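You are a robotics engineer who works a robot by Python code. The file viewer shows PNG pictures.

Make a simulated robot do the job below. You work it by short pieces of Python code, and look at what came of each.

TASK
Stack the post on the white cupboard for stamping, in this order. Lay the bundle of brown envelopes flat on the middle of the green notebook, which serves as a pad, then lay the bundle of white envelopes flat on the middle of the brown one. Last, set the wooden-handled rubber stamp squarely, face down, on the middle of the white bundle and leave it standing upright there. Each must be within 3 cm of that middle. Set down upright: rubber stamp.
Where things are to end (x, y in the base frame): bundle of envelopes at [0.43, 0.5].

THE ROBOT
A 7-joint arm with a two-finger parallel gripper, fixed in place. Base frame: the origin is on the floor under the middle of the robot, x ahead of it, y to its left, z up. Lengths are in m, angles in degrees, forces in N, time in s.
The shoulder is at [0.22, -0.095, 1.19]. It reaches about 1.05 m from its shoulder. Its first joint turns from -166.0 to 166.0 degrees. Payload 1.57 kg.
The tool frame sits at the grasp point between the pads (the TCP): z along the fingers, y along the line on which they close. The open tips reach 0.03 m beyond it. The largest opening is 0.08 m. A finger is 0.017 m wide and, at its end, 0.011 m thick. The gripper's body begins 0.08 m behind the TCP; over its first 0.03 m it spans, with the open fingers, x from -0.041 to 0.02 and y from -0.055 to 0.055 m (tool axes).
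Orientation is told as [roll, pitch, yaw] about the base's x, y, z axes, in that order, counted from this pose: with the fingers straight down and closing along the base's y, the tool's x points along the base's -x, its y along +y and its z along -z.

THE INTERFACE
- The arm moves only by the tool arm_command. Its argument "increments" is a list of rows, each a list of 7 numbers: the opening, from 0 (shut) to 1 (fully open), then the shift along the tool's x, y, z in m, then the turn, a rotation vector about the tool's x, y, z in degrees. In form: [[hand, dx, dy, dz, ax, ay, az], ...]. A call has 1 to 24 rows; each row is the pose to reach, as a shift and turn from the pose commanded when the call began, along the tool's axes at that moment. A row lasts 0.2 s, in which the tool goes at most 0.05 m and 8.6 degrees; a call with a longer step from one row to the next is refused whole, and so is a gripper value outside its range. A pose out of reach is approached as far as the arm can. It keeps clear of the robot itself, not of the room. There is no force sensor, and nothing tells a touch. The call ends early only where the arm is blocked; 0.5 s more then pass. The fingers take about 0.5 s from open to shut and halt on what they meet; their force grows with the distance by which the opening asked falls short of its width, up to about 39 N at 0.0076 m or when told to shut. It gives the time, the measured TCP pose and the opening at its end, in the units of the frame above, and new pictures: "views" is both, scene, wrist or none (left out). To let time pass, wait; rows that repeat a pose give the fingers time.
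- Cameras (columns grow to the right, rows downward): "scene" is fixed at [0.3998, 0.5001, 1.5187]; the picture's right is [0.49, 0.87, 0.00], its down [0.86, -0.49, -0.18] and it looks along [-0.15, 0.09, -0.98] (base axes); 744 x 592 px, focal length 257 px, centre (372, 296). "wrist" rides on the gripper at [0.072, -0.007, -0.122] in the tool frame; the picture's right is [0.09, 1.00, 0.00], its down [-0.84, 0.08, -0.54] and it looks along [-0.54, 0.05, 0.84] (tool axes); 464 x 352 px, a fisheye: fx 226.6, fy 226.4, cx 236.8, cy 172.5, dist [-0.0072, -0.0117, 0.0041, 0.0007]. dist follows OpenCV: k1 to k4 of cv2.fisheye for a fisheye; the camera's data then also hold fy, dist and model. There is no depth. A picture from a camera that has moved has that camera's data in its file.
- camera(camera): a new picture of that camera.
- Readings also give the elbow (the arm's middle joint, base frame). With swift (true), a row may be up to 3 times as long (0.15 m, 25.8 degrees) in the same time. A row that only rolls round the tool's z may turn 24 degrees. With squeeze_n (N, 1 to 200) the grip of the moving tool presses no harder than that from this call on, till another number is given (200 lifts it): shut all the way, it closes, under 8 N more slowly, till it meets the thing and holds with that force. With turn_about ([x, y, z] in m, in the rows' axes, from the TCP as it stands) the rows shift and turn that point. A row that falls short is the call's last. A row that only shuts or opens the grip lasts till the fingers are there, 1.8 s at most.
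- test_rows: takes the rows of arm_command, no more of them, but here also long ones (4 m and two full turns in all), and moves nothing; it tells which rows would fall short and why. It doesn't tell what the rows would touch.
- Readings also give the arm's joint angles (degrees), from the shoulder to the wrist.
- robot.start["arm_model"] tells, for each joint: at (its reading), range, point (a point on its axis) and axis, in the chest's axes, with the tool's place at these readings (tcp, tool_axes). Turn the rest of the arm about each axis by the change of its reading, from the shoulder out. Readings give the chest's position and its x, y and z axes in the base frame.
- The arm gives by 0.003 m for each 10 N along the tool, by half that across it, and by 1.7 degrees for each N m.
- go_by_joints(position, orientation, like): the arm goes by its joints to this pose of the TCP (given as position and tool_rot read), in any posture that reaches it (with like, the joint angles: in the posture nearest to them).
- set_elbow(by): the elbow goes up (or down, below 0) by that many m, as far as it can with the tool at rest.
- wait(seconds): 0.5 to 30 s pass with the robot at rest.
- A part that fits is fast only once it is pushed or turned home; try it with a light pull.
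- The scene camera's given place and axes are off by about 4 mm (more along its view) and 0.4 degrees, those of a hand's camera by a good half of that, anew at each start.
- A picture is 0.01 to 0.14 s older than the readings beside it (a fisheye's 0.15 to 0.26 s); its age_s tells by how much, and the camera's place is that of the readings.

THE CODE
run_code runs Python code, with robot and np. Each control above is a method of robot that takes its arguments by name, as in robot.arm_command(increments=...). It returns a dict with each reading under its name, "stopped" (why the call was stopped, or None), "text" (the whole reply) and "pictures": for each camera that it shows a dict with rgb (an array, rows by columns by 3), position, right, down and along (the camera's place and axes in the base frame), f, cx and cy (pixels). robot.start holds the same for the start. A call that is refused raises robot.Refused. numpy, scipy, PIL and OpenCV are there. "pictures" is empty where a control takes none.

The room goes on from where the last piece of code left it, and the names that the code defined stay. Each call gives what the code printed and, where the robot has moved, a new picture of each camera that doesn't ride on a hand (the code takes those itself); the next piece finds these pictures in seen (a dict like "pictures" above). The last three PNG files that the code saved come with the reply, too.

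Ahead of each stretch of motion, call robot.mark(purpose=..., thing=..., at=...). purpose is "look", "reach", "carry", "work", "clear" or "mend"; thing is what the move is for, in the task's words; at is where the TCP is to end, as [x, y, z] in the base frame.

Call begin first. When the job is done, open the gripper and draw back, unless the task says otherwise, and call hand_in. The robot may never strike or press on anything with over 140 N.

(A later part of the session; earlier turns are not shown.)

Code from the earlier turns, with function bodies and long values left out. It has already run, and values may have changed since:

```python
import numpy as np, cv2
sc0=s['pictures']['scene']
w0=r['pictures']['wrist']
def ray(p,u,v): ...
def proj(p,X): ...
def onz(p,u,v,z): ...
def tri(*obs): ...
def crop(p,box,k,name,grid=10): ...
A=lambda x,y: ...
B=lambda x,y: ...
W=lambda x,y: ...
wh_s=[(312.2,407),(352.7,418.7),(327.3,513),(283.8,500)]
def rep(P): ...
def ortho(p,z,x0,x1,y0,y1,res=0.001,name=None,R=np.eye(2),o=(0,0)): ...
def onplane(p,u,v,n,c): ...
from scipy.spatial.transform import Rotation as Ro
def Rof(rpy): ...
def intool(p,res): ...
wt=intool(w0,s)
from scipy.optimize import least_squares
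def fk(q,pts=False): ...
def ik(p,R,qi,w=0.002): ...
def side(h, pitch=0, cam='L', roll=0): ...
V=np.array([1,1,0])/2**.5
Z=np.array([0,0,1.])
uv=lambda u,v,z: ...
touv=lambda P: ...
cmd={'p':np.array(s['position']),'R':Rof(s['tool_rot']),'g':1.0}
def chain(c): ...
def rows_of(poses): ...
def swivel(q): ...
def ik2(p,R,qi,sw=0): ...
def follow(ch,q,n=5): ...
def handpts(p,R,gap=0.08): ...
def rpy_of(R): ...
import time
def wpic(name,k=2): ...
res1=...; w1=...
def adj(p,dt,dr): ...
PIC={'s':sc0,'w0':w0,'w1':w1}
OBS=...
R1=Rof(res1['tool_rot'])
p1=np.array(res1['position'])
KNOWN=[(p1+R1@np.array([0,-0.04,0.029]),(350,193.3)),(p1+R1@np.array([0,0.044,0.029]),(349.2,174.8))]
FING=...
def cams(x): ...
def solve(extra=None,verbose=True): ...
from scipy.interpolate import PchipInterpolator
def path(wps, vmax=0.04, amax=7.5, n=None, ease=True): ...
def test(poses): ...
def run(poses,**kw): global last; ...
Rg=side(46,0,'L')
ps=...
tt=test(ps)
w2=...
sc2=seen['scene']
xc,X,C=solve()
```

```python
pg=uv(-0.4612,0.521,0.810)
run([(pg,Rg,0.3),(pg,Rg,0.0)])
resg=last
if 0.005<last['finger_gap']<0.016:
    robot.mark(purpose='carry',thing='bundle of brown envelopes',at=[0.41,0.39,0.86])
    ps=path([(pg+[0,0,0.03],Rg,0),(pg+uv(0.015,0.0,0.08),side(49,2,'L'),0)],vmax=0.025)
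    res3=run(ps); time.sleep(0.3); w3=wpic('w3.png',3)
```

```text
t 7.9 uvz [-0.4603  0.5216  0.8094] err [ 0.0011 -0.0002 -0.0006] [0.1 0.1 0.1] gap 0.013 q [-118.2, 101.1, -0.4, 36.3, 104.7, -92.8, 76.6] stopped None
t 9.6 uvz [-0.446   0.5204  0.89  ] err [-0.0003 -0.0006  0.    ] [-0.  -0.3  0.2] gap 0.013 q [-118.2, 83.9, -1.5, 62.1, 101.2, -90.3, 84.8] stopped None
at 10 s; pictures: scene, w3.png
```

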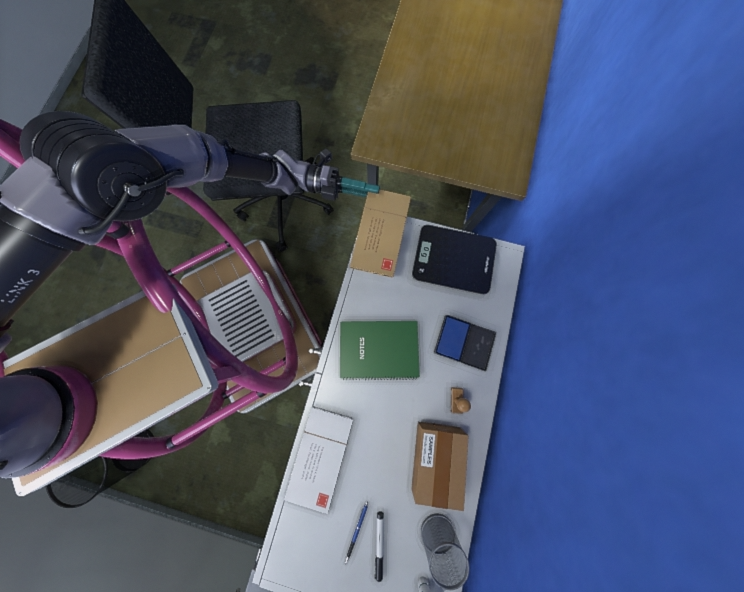

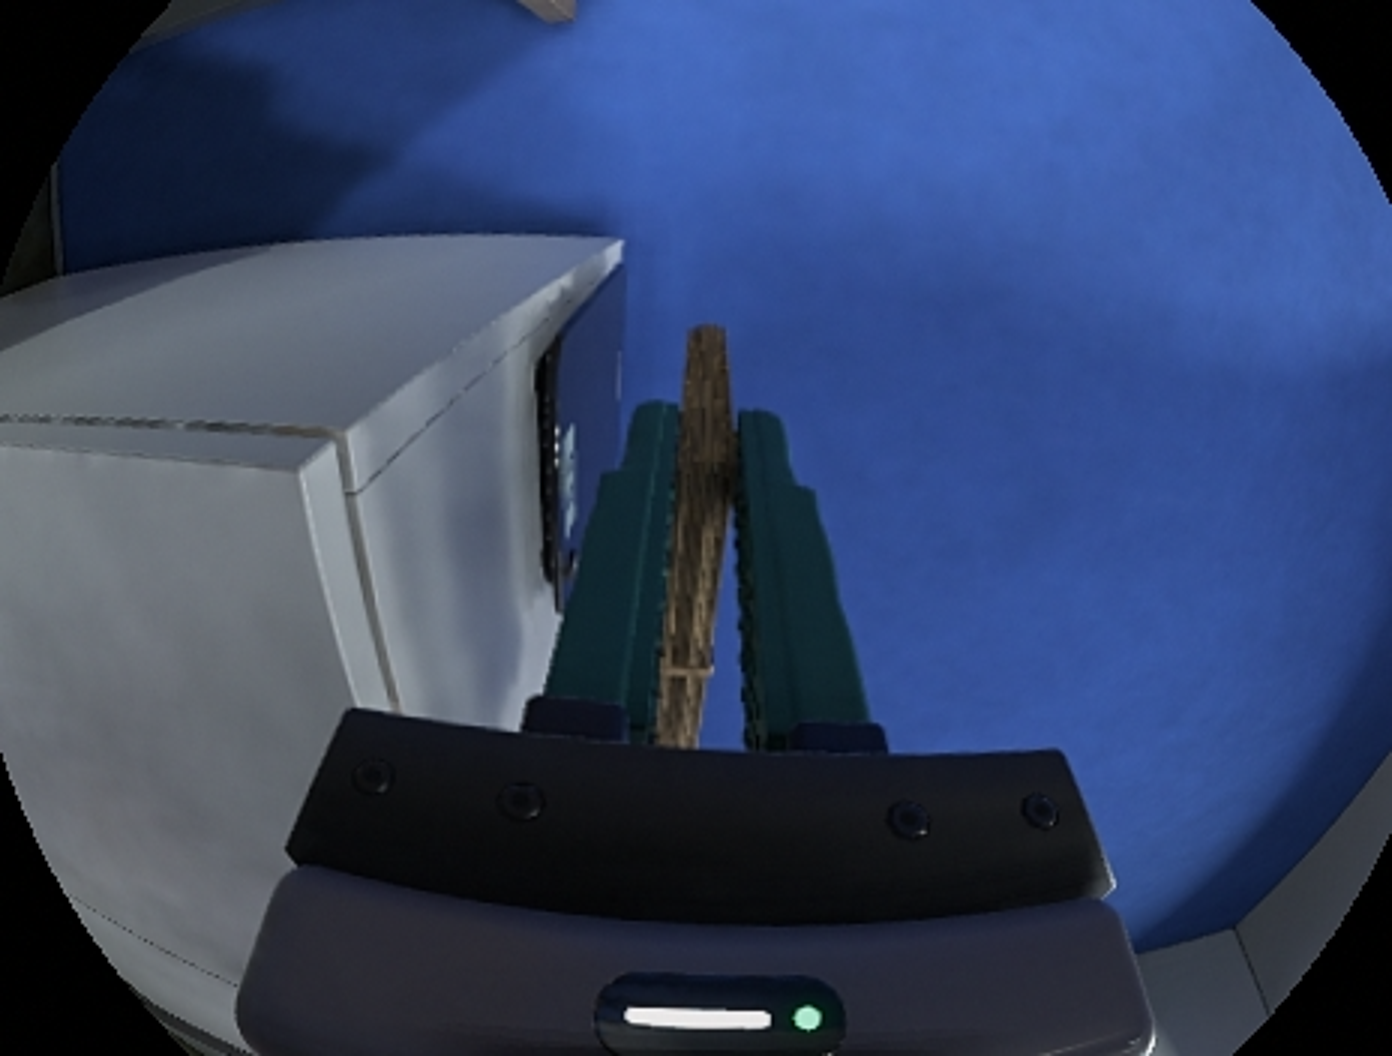

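```python
sc3=seen['scene']
crop(sc3,(335,175,425,285),10,'c.png',grid=5)
crop(w3,(200,100,270,255),7,'a.png',grid=5)
crop(sc3,(330,310,430,390),11,'b.png',grid=5)
```

```text
at 10 s; pictures: c.png, a.png, b.png
```

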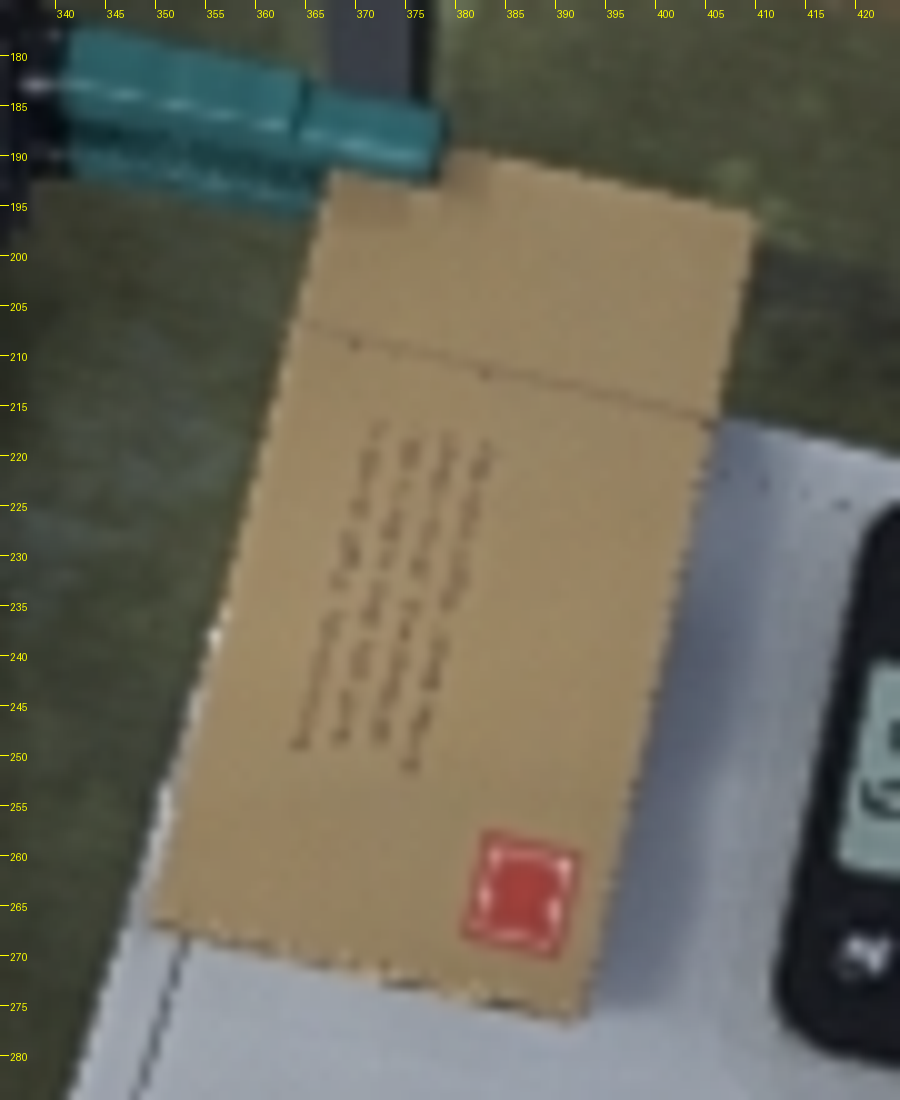

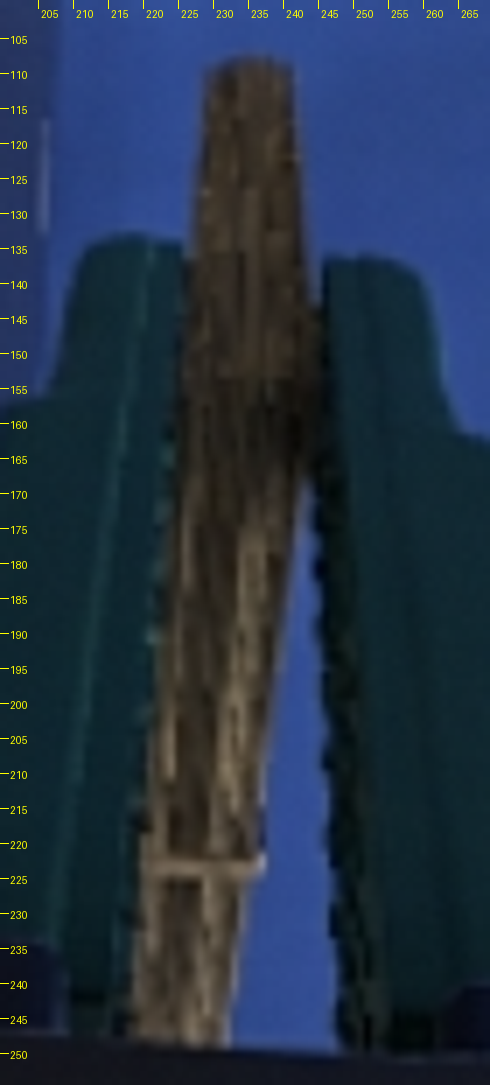

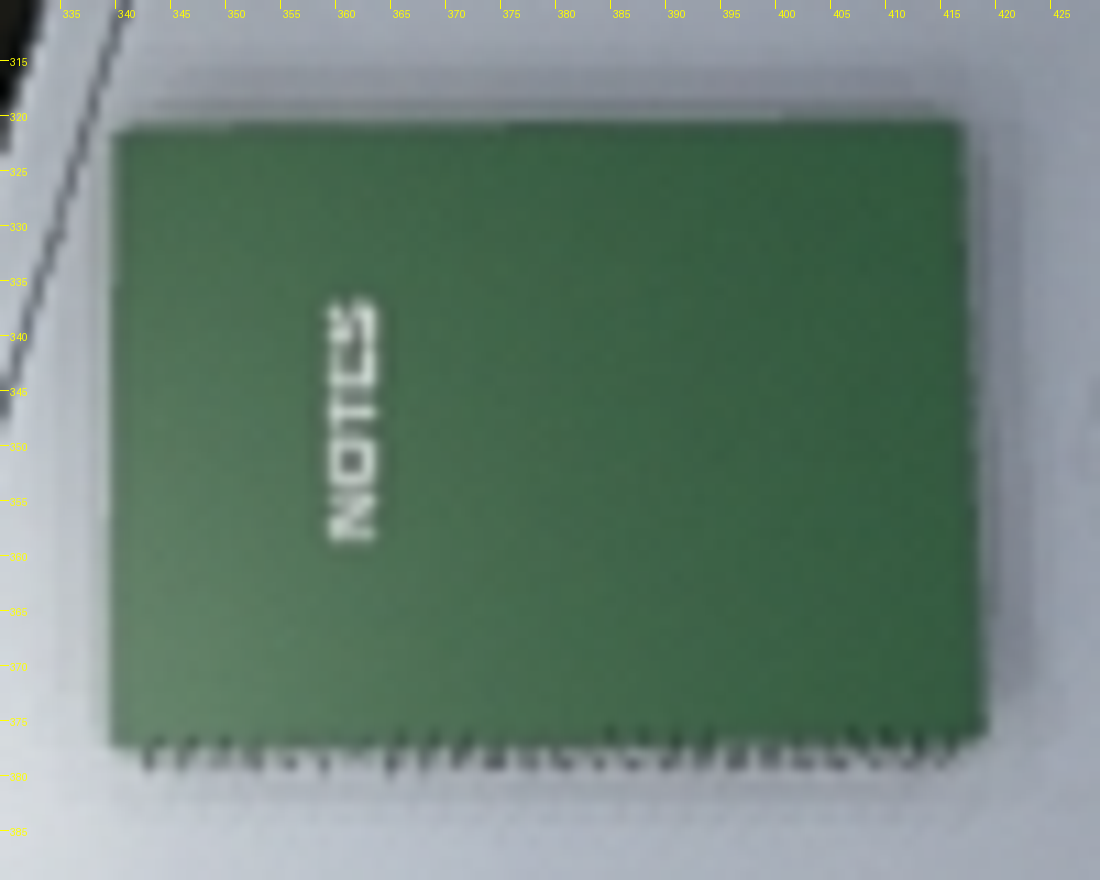

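```python
CS=C['s']; wadj=lambda p:adj(p,xc[6:9],xc[9:12])
R3=Rof(res3['tool_rot']); p3=np.array(res3['position']); w3t=intool(wadj(w3),res3)
# front face of the bundle lies in tool z = about 0.000
for q in [(244.5,153.5),(225,153.5),(236.3,212),(220.5,212),(232.3,247),(218,245)]: print(q,onplane(w3t,*q,(0,0,1),0.0))
for q in [(241,108),(229,109)]: print(q,onplane(w3t,*q,(0,0,1),0.111))
s3t=intool(CS,res3)
for q,y in [((410,196),0.0065),((393,277),0.0),((349.3,267),0.0)]: print(q,onplane(s3t,*q,(0,1,0),y))
ZT=0.8025; ZN=0.8140
NB=np.array([onz(CS,*q,ZN) for q in [(339.8,321.5),(417.3,320.3),(419.5,376.6),(339.6,377.6)]]); rep(NB)
WH=np.array([onz(CS,*q,0.817) for q in wh_s]); rep(WH); print(touv(WH))
for q in [(307.5,394.5),(287.5,460),(270,519),(253,583),(320,352),(340,288)]: print('front',touv(onz(CS,*q,0.80)))
```

```text
(244.5, 153.5) [0.0093 0.0071 0.    ]
(225, 153.5) [ 0.0082 -0.0048  0.    ]
(236.3, 212) [-0.0393  0.0067  0.    ]
(220.5, 212) [-0.0404 -0.0049  0.    ]
(232.3, 247) [-0.0809  0.0071  0.    ]
(218, 245) [-0.0795 -0.0052  0.    ]
(241, 108) [0.0058 0.0074 0.111 ]
(229, 109) [ 0.0035 -0.0052  0.111 ]
(410, 196) [0.0051 0.0065 0.1127]
(393, 277) [-0.2167  0.      0.1106]
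(349.3, 267) [-0.2144  0.     -0.0018]
[[0.3112 0.4492 0.814 ]
 [0.4123 0.6334 0.814 ]
 [0.5406 0.5618 0.814 ]
 [0.4396 0.3791 0.814 ]]
 sides [np.float64(0.2101), np.float64(0.1469), np.float64(0.2088), np.float64(0.1463)] ang [np.float64(61.2), np.float64(-29.1), np.float64(-118.9), np.float64(151.4)] c [0.4259 0.5059 0.814 ]
[[0.4683 0.2845 0.817 ]
 [0.544  0.3608 0.817 ]
 [0.6991 0.2057 0.817 ]
 [0.6227 0.1275 0.817 ]]
 sides [np.float64(0.1075), np.float64(0.2194), np.float64(0.1094), np.float64(0.2202)] ang [np.float64(45.3), np.float64(-45.0), np.float64(-134.3), np.float64(134.5)] c [0.5835 0.2446 0.817 ]
[[0.13   0.5323 0.817 ]
 [0.1295 0.6398 0.817 ]
 [0.3489 0.6398 0.817 ]
 [0.3502 0.5304 0.817 ]]
front [0.1085 0.5084 0.8   ]
front [0.2723 0.5079 0.8   ]
front [0.4087 0.5086 0.8   ]
front [0.5452 0.5139 0.8   ]
front [-0.0049  0.5075  0.8   ]
front [-0.1889  0.5093  0.8   ]
at 10 s; pictures: none, as the robot has not moved
```

```python
hd=lambda h:np.array([np.cos(np.radians(h)),np.sin(np.radians(h)),0])
cN=np.array([0.427,0.505,ZN]); aN=hd(61.1); nN=hd(151.1)
Rpl=side(151.6,25,'L')
ppl=cN+0.055*nN-Rpl@np.array([-0.104,-0.0058,0.111])
print(ppl)
ps=path([(np.array([0.2,0.62,0.925]),side(75,8,'L'),0),(np.array([0.33,0.55,0.935]),side(105,15,'L'),0),(np.array([0.40,0.45,0.92]),side(135,22,'L'),0),(ppl+[0,0,0.018],Rpl,0)],vmax=0.04,amax=7.5)
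print(len(ps)); tt=test(ps); print(tt)
def lowtip(tipn,th,gap,clear,c,n,a,aoff,h):
    # TCP pose that puts the lower pad's tip at tipn along n, the finger's lowest edge clear above the plane of c
    R=side(h,th,'L'); t=np.radians(th)
    tip=c+tipn*n+aoff*a+Z*(clear+0.011*np.cos(t))
    return (tip-R@np.array([0,-gap/2,0.03]),R,gap/0.08)
aoff=(ppl-cN)@aN
rel=[lowtip(tn,th,g,cl,cN,nN,aN,aoff,151.6) for tn,th,g,cl in [(-0.029,25,0.06,0.0025),(-0.034,33,0.072,0.0025),(-0.040,41,0.08,0.002),(-0.047,49,0.08,0.002),(-0.054,56,0.08,0.002),(-0.060,62,0.08,0.002),(-0.066,65,0.08,0.004),(-0.075,65,0.08,0.02)]]
for x in rel: print(x[0],x[2])
print(robot.test_rows(increments=rows_of(ps[1::2]+[(ppl,Rpl,0)]+rel))['text'])
if 'every row' in tt:
    res4=run(ps); time.sleep(0.3); w4=wpic('w4.png',3)
```

```text
[0.4157 0.3934 0.8662]
17
every row is in reach
[0.4153 0.3938 0.8663] 0.75
[0.4118 0.3956 0.8723] 0.8999999999999999
[0.409  0.3971 0.8742] 1.0
[0.4091 0.397  0.8721] 1.0
[0.41   0.3964 0.8694] 1.0
[0.411  0.3958 0.8664] 1.0
[0.4142 0.394  0.8667] 1.0
[0.4221 0.3897 0.8827] 1.0
every row is in reach
t 14.1 uvz [0.0145 0.5727 0.8827] err [-0.0005  0.0013 -0.0015] [-0.2 -0.3 -0.1] gap 0.0129 q [-75.9, 74.1, -38.9, 101.9, -40.8, -127.5, 144.8] stopped None
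at 14 s; pictures: scene, w4.png
```

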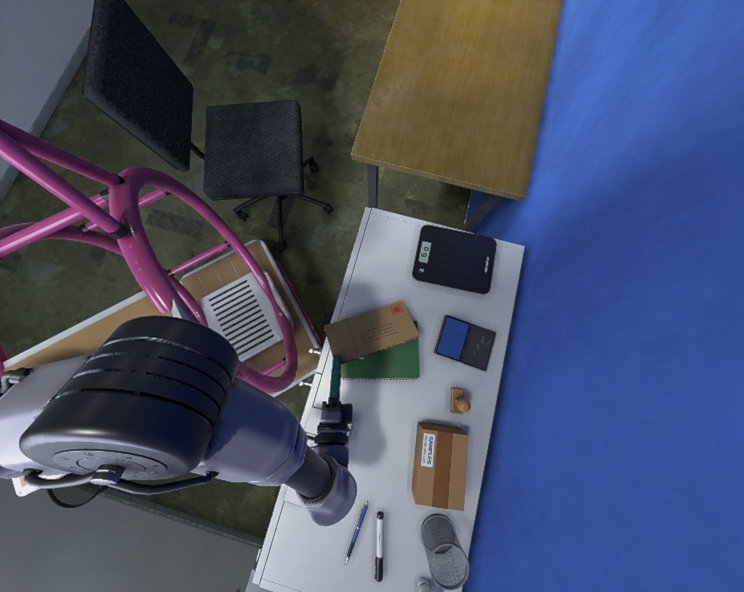

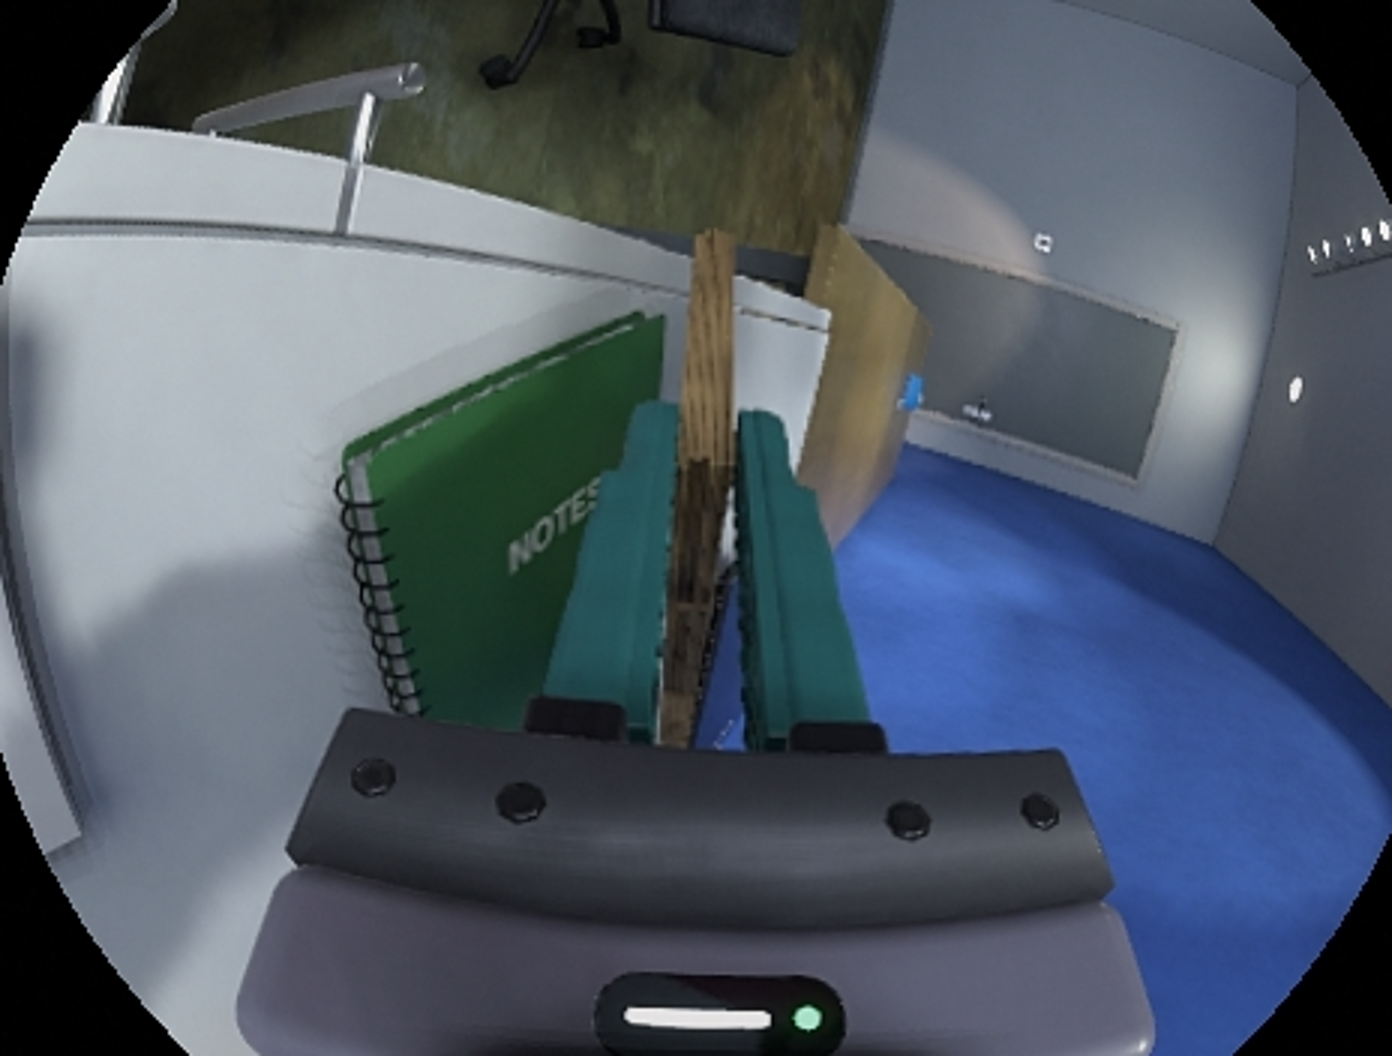

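```python
sc4=seen['scene']
crop(sc4,(315,290,435,410),9,'c.png',grid=5)
crop(w4,(200,65,270,255),6,'a.png',grid=5)
crop(w4,(100,90,240,250),7,'b.png',grid=10)
```

```text
at 14 s; pictures: c.png, a.png, b.png
```

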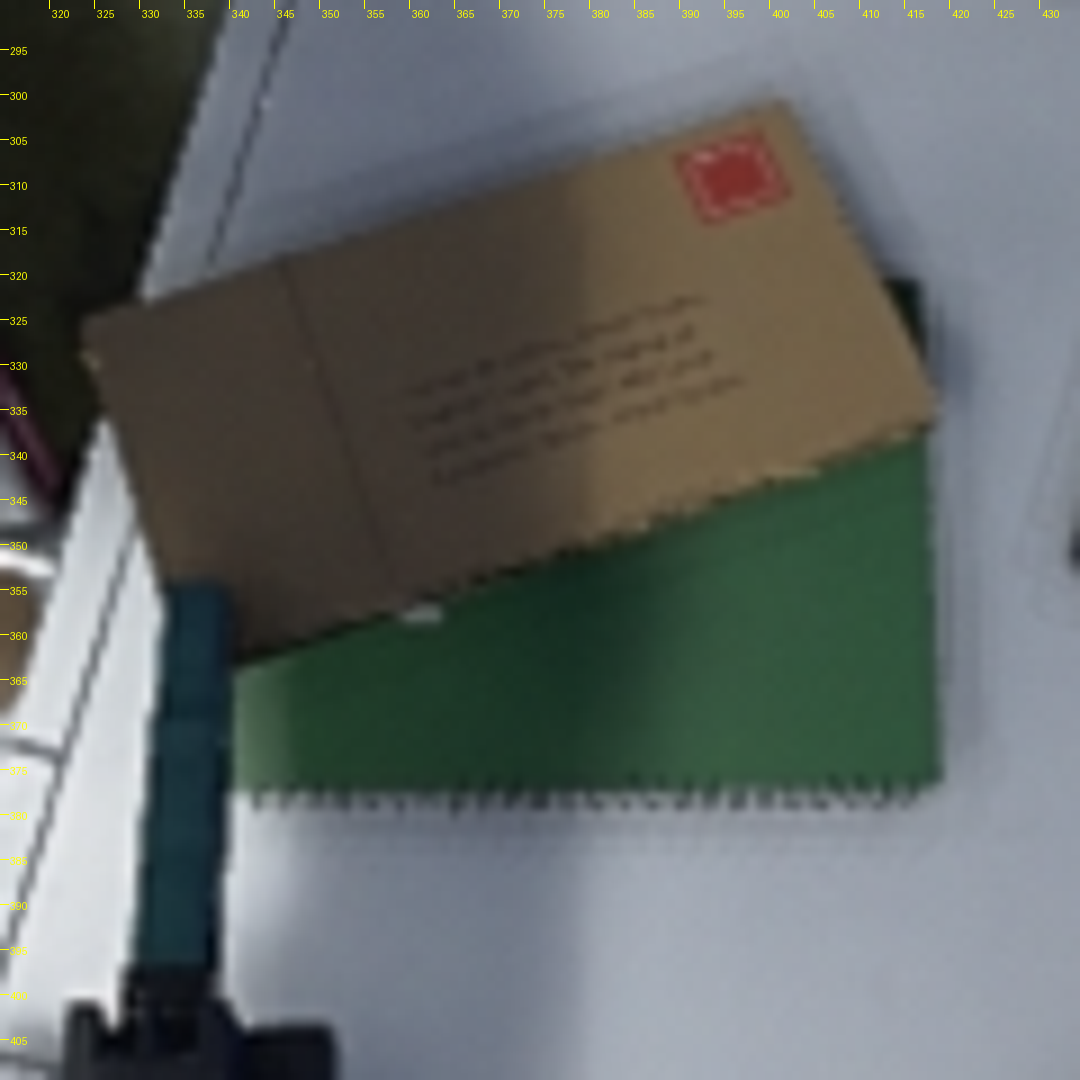

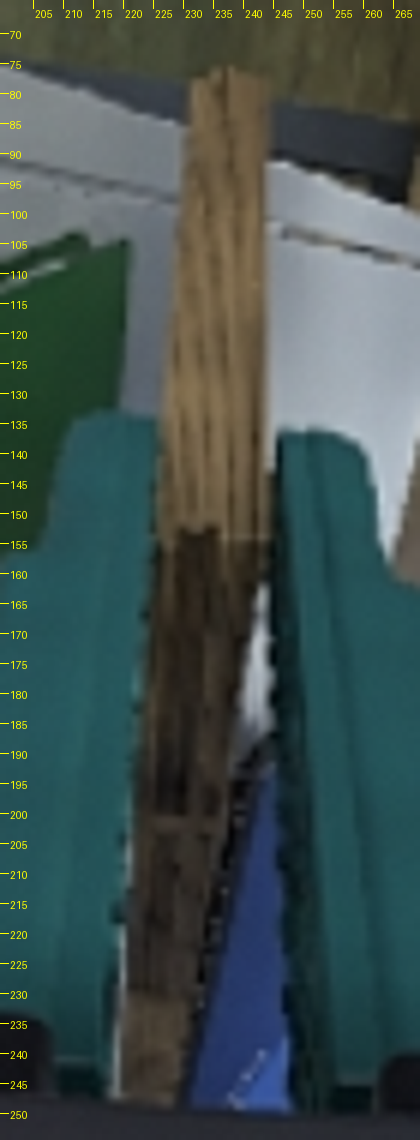

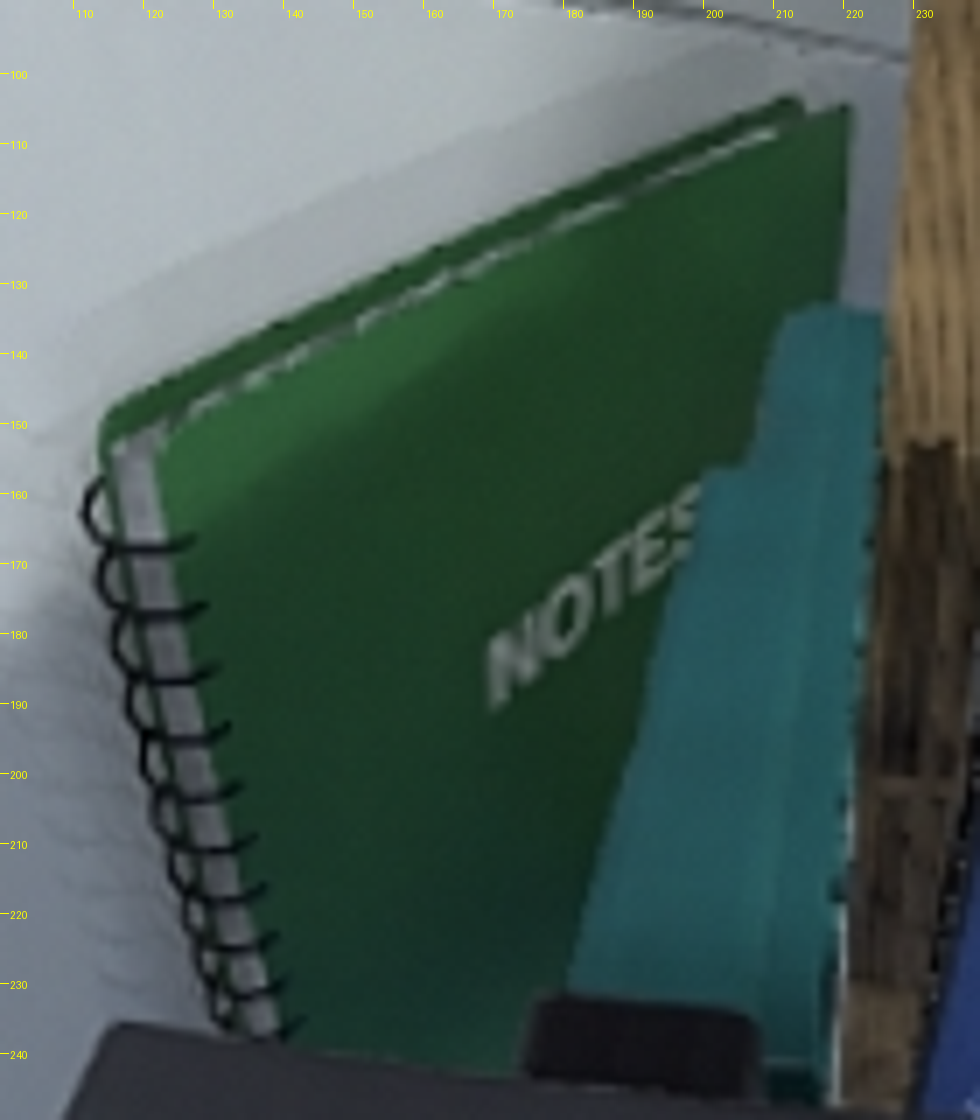

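```python
R4=Rof(res4['tool_rot']); p4=np.array(res4['position']); w4a=wadj(w4)
L_,W_,T_=0.22,0.11,0.013
# bundle frame: origin at the pinched corner, mid thickness; e1 along the length, e2 across, e3 up
def bpose(x,R,p):
    Rb=Ro.from_rotvec([x[3],x[4],x[5]]).as_matrix()@np.array([[-1,0,0],[0,0,1],[0,1,0]]).T
    return lambda l,w,t:p+R@(x[:3]+Rb@np.array([l,w,t]))
ob=[(CS,(0,W_,T_/2),(323.3,325)),(CS,(L_,W_,T_/2),(402,300.2)),(CS,(L_,0,T_/2),(419,335.5)),(CS,(0.0595,W_,T_/2),(346,318)),(CS,(0.0595,0,T_/2),(358,356.5)),
(w4a,(0,0,T_/2),(244.3,154)),(w4a,(0,0,-T_/2),(225,153)),(w4a,(0,W_,T_/2),(243.8,76.5)),(w4a,(0,W_,-T_/2),(231,77)),(w4a,(0.0595,0,T_/2),(237,201)),(w4a,(0.0595,0,-T_/2),(222,200.5))]
def f(x):
    b=bpose(x,R4,p4); return np.concatenate([proj(c,b(*l))-o for c,l,o in ob])
o=least_squares(f,[0.007,0,0,0,0.3,0],loss='soft_l1'); xb=o.x; print(xb[:3],np.degrees(xb[3:]),o.fun.round(1))
b=bpose(xb,R4,p4)
nan=lambda P:np.array([(P-cN)@aN,(P-cN)@nN,P[2]])
for l,w in [(0,0),(0,W_),(L_,W_),(L_,0),(L_/2,W_/2)]: print((l,w),'a,n,z bottom',nan(b(l,w,-T_/2)))
print('nb',tri((CS,339.6,377.6),(w4a,121.5,152)),tri((CS,339.8,321.5),(w4a,221.3,104.3),(C['w0'],174.3,180.8)))
print('nb bottom',onplane(w4a,114,148.5,aN,NB[3]@aN),onplane(w4a,213,102.7,aN,NB[0]@aN))
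```

```text
[0.0032 0.0022 0.0074] [ 0.3133 18.8692 -0.757 ] [ 0.9  0.9  0.4  0.8  1.  -0.3  0.2  0.9  1.1 -0.1  0.   0.2 -0.3 -0.1
  0.1  0.2  0.3 -1.3  0.2 -0.1  0.3 -0.6]
(0, 0) a,n,z bottom [-0.1054 -0.0381  0.8757]
(0, 0.11) a,n,z bottom [-0.1413  0.0558  0.8312]
(0.22, 0.11) a,n,z bottom [0.0666 0.1226 0.8045]
(0.22, 0) a,n,z bottom [0.1025 0.0287 0.849 ]
(0.11, 0.055) a,n,z bottom [-0.0194  0.0422  0.8401]
nb (array([0.4403, 0.3792, 0.8128]), [np.float64(0.0007431210661230035), np.float64(0.000743121066122869)]) (array([0.3114, 0.4507, 0.8126]), [np.float64(0.0016102624373571304), np.float64(0.0011207833144810811), np.float64(0.000865144716938247)])
nb bottom [0.4412 0.3782 0.8051] [0.3182 0.4453 0.8061]
at 14 s; pictures: none, as the robot has not moved
```

```python
ZN=0.813; cN[2]=ZN
class Held:
    def __init__(s_,x):
        s_.o=np.array(x[:3]); s_.Rb=Ro.from_rotvec(x[3:]).as_matrix()@np.array([[-1,0,0],[0,0,1],[0,1,0]]).T
    def tool(s_,Rw,loc,P):   # tool pose that puts the bundle's point loc at P with bundle axes Rw
        R=Rw@s_.Rb.T; return P-R@(s_.o+s_.Rb@np.array(loc)),R
    def pt(s_,p,R,loc): return p+R@(s_.o+s_.Rb@np.array(loc))
def tilt(yaw,dirn,beta):  # bundle axes: long axis at heading yaw, sloping down by beta toward dirn (from the long axis)
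    return Ro.from_euler('z',yaw,degrees=True).as_matrix()@Ro.from_rotvec(np.radians(beta)*hd(dirn+90)).as_matrix()
H=Held([0.0032,0.0008,0.0074,0,np.radians(18.9),0])
F=(L_,W_,-T_/2); F0=H.pt(cmd['p'],cmd['R'],F); print(nan(F0),nan(H.pt(p4,R4,F)))
Ff=cN+0.11*aN+0.055*nN
wp=[H.tool(tilt(77,30,18.5),F,F0+[0,0,0.002]),
    H.tool(tilt(73,23,16.5),F,F0+0.01*aN-0.015*nN+[0,0,0.022]),
    H.tool(tilt(64,23,15),F,Ff-0.008*aN+0.012*nN+[0,0,0.012]),
    H.tool(tilt(61.1,25,15),F,Ff-0.003*aN+[0,0,0.002])]
ps=path([(p,R,0) for p,R in wp],vmax=0.015,amax=6)
for p,R,g in ps:
    hp=handpts(p,R,0.013); print(nan(p),[nan(H.pt(p,R,l)).round(3).tolist() for l in [F,(L_,0,-T_/2)]],'hand low',hp[:,2].min().round(3))
tt=test(ps); print(tt)
if 'every row' in tt:
    robot.mark(purpose='mend',thing='bundle of brown envelopes',at=ps[-1][0].tolist())
    res5=run(ps); time.sleep(0.3); w5=wpic('w5.png',2)
```

```text
[0.0647 0.1206 0.8018] [0.0665 0.1214 0.8015]
[-0.1031 -0.044   0.8842] [[0.064, 0.12, 0.8], [0.101, 0.024, 0.84]] hand low 0.856
[-0.1032 -0.0438  0.8847] [[0.064, 0.119, 0.797], [0.1, 0.02, 0.831]] hand low 0.858
[-0.1034 -0.0433  0.8861] [[0.064, 0.119, 0.798], [0.098, 0.018, 0.823]] hand low 0.851
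[-0.1038 -0.0425  0.8887] [[0.065, 0.121, 0.805], [0.097, 0.017, 0.822]] hand low 0.847
[-0.1057 -0.0494  0.9   ] [[0.078, 0.102, 0.825], [0.1, -0.005, 0.837]] hand low 0.853
[-0.1028 -0.0558  0.8974] [[0.096, 0.076, 0.827], [0.107, -0.032, 0.838]] hand low 0.85
[-0.1025 -0.0585  0.8907] [[0.105, 0.061, 0.821], [0.109, -0.049, 0.833]] hand low 0.844
[-0.1034 -0.0588  0.8849] [[0.107, 0.055, 0.815], [0.108, -0.054, 0.827]] hand low 0.838
every row is in reach
t 16.2 uvz [0.0306 0.5761 0.8831] err [ 0.0004 -0.0004 -0.0018] [-0.3  0.3 -0. ] gap 0.0129 q [-61.0, 72.8, -22.4, 107.8, -35.0, -125.6, 149.9] stopped None
at 16 s; pictures: scene, w5.png
```

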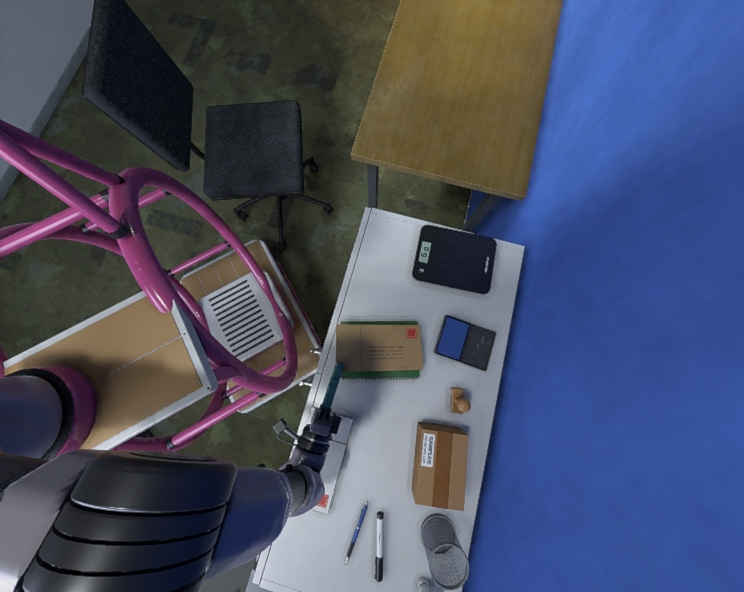

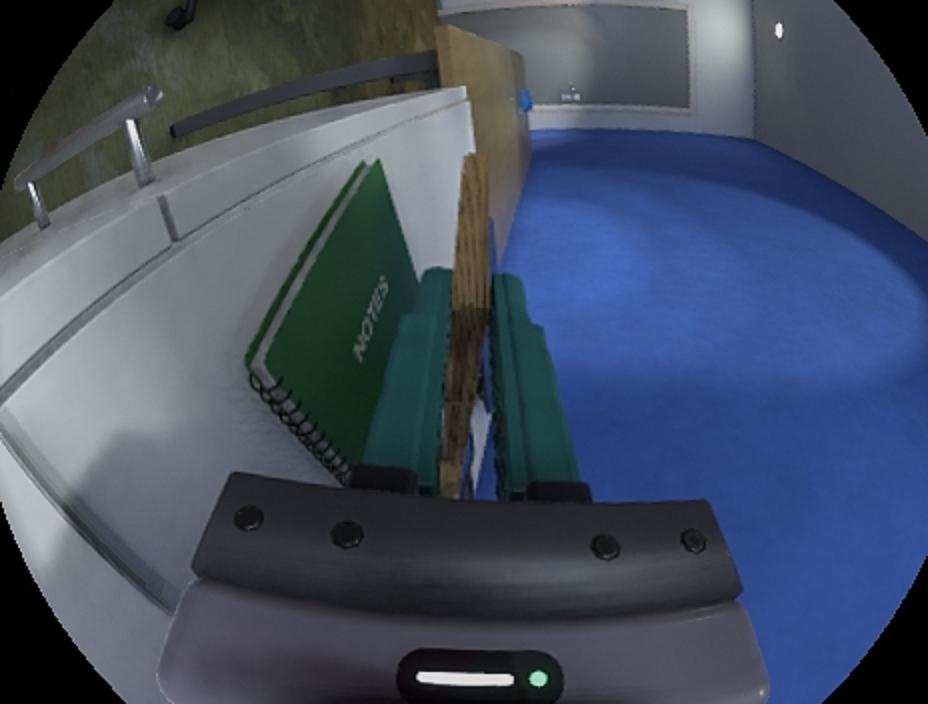

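```python
sc5=seen['scene']; R5=Rof(res5['tool_rot']); p5=np.array(res5['position'])
crop(sc5,(315,300,435,410),9,'c.png',grid=5)
for l in [(0,W_,T_/2),(L_,W_,T_/2),(L_,0,T_/2)]: print(proj(CS,H.pt(p5,R5,l)))
FB=np.array([(x,y,z) for x in(-0.0085,0.0085) for y,z in[(0,0.03),(-0.011,0.03),(-0.015,-0.012),(-0.015,-0.08)]])
def release(H,yaw,Rref,c,a,n,a_tip,seq):
    # hand turns about the bundle's long axis; lower pad's tip at tipn, finger clear of the plane through c
    out=[]
    for tipn,th,gap,cl in seq:
        R=Ro.from_rotvec(np.cross(Z,n)*np.radians(th)).as_matrix()@Rref
        low=(FB@R.T)[:,2].min()-(R@np.array([0,0,0.03]))[2]
        tip=c+tipn*n+a_tip*a+Z*(cl-low)
        out.append((tip-R@np.array([0,-gap/2,0.03]),R,gap/0.08))
    return out
Rref=tilt(61.1,0,0)@H.Rb.T
pE,RE=H.tool(tilt(61.1,90,24),F,Ff-0.001*aN+[0,0,0.0015])
pM,RM=H.tool(tilt(61.1,55,17),F,Ff-0.002*aN+[0,0,0.0015])
down=path([(pM,RM,0),(pE,RE,0)],vmax=0.015,amax=6)
for p,R,g in down:
    hp=handpts(p,R,0.013); print(nan(p),[nan(H.pt(p,R,l)).round(3).tolist() for l in [F,(0,W_,-T_/2),(0,0,-T_/2)]],'hand low',hp[2:,2].min().round(3))
tipE=pE+RE@np.array([0,-0.0065,0.03]); print('tip',nan(tipE))
a_tip=(tipE-cN)@aN
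seq=[(-0.038,24,0.056,0.004),(-0.040,32,0.07,0.004),(-0.044,40,0.08,0.0035),(-0.049,48,0.08,0.0035),(-0.054,55,0.08,0.0035),(-0.059,61,0.08,0.0035),(-0.065,64,0.08,0.006),(-0.075,64,0.08,0.025)]
rel=release(H,61.1,Rref,cN,aN,nN,a_tip,seq)
for p,R,g in rel:
    hp=handpts(p,R,g*0.08); print(nan(p),g,'pad',nan(p+R@np.array([-0.003,-g*0.04,0.009])),'up tip',nan(p+R@np.array([0,g*0.04,0.03])),'hand low',hp[2:,2].min().round(3))
print(test(down+rel))
```

```text
[336.6668 325.9799]
[420.0094 326.6592]
[423.5173 369.815 ]
[-0.1037 -0.0575  0.885 ] [[0.107, 0.055, 0.814], [-0.107, 0.059, 0.863], [-0.106, -0.05, 0.879]] hand low 0.842
[-0.1044 -0.0551  0.8851] [[0.107, 0.055, 0.814], [-0.108, 0.059, 0.856], [-0.106, -0.048, 0.878]] hand low 0.848
[-0.1054 -0.0526  0.8841] [[0.109, 0.055, 0.815], [-0.109, 0.059, 0.846], [-0.107, -0.046, 0.877]] hand low 0.855
[-0.1074 -0.0511  0.8783] [[0.109, 0.055, 0.815], [-0.11, 0.058, 0.833], [-0.109, -0.045, 0.87]] hand low 0.854
[-0.1094 -0.0506  0.8714] [[0.109, 0.055, 0.815], [-0.111, 0.056, 0.82], [-0.11, -0.045, 0.863]] hand low 0.848
[-0.1104 -0.0505  0.8677] [[0.109, 0.055, 0.814], [-0.111, 0.055, 0.814], [-0.111, -0.045, 0.859]] hand low 0.844
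tip [-0.1007 -0.0272  0.8502]
[-0.1104 -0.0525  0.8653] 0.7 pad [-0.1046 -0.057   0.8366] up tip [-0.1007 -0.0152  0.8793] hand low 0.842
[-0.1104 -0.0455  0.8725] 0.8750000000000001 pad [-0.1046 -0.0577  0.8388] up tip [-0.1007 -0.0029  0.8872] hand low 0.861
[-0.1104 -0.04    0.8756] 1.0 pad [-0.1046 -0.06    0.8401] up tip [-0.1007  0.0074  0.888 ] hand low 0.876
[-0.1104 -0.0383  0.8738] 1.0 pad [-0.1046 -0.0629  0.8414] up tip [-0.1007  0.0105  0.8794] hand low 0.886
[-0.1104 -0.0375  0.8713] 1.0 pad [-0.1046 -0.066   0.8421] up tip [-0.1007  0.0115  0.871 ] hand low 0.894
[-0.1104 -0.0378  0.8685] 1.0 pad [-0.1046 -0.0691  0.8425] up tip [-0.1007  0.011   0.863 ] hand low 0.899
[-0.1104 -0.0415  0.8693] 1.0 pad [-0.1046 -0.0741  0.845 ] up tip [-0.1007  0.0069  0.8614] hand low 0.905
[-0.1104 -0.0515  0.8883] 1.0 pad [-0.1046 -0.0841  0.864 ] up tip [-0.1007 -0.0031  0.8804] hand low 0.924
every row is in reach
at 16 s; pictures: scene, c.png
```

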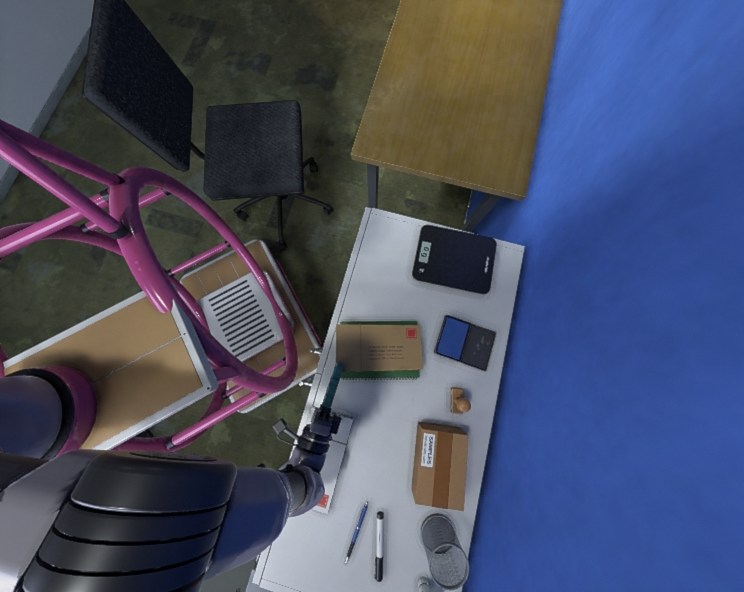

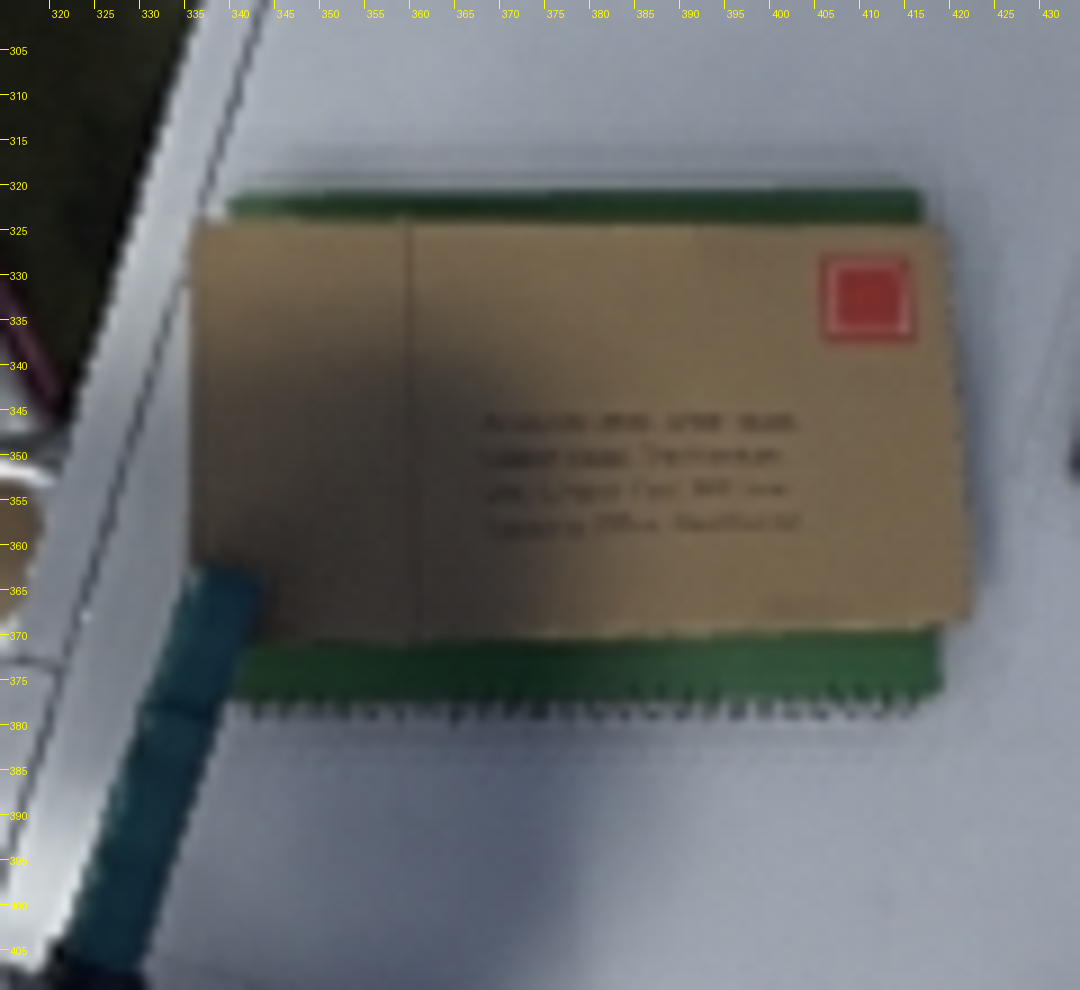

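```python
robot.mark(purpose='carry',thing='bundle of brown envelopes',at=pE.tolist())
sh=-0.002*nN
run([(p+sh*(i+1)/len(down),R,g) for i,(p,R,g) in enumerate(down)]+[(pE+sh,RE,0.75)])
robot.mark(purpose='clear',thing='bundle of brown envelopes',at=rel[-1][0].tolist())
res6=run(rel[1:]); time.sleep(0.3); w6=wpic('w6.png',2)
```

```text
t 18.6 uvz [0.025  0.5672 0.867 ] err [-0.0009  0.0004 -0.0007] [ 0.   0.  -0.1] gap 0.0601 q [-72.8, 73.0, -33.1, 113.5, -28.8, -121.4, 131.1] stopped None
t 20.4 uvz [0.0247 0.5658 0.8893] err [-0.0011 -0.0009  0.001 ] [ 0.3  0.1 -0.2] gap 0.0799 q [-105.2, 73.5, -60.6, 124.5, -34.7, -94.2, 126.2] stopped None
at 20 s; pictures: scene, w6.png
```

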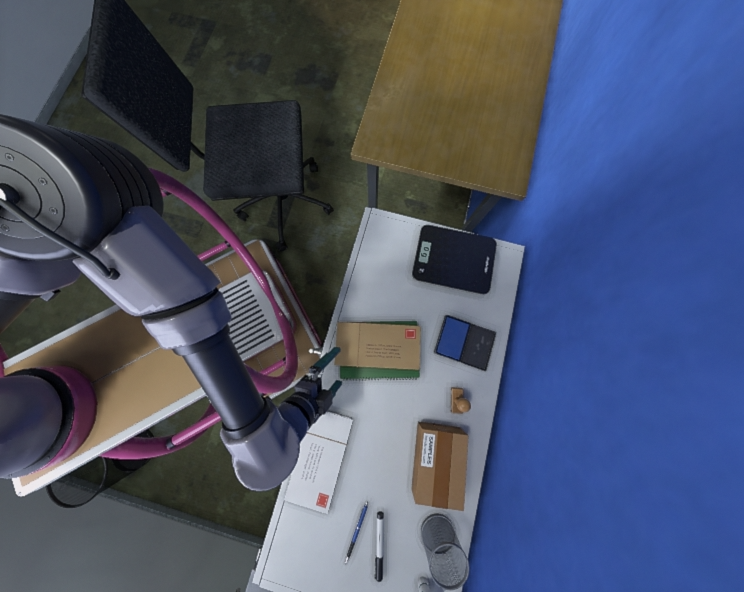

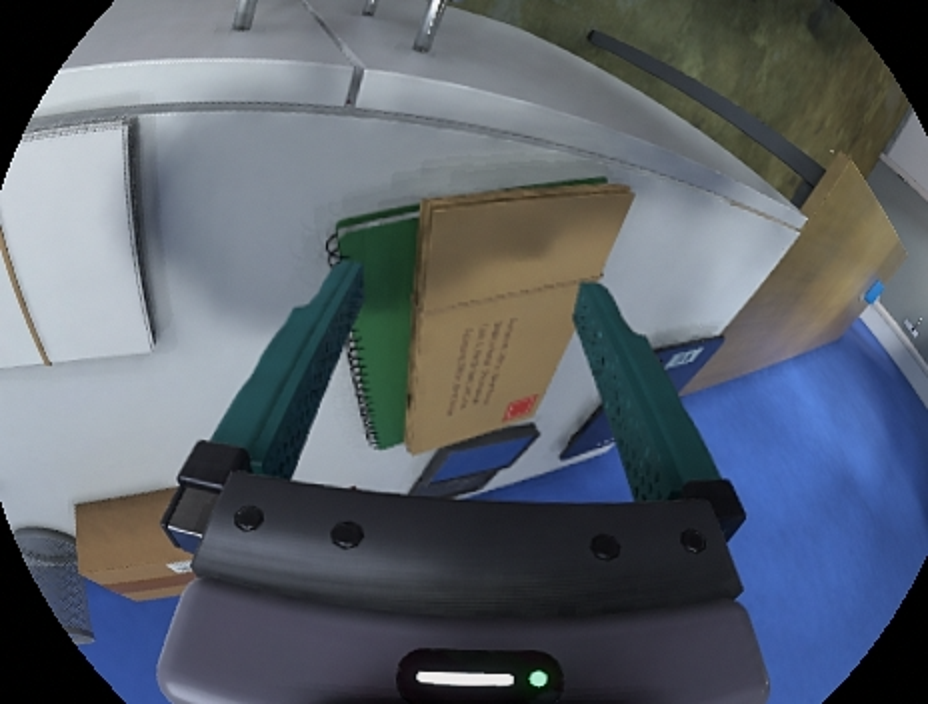

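```python
sc6=seen['scene']; w6a=wadj(w6)
crop(sc6,(325,305,435,395),10,'c.png',grid=5)
crop(w6,(0,25,110,195),7,'a.png',grid=10)
crop(w6,(160,80,330,235),7,'b.png',grid=10)
```

```text
at 20 s; pictures: c.png, a.png, b.png
```

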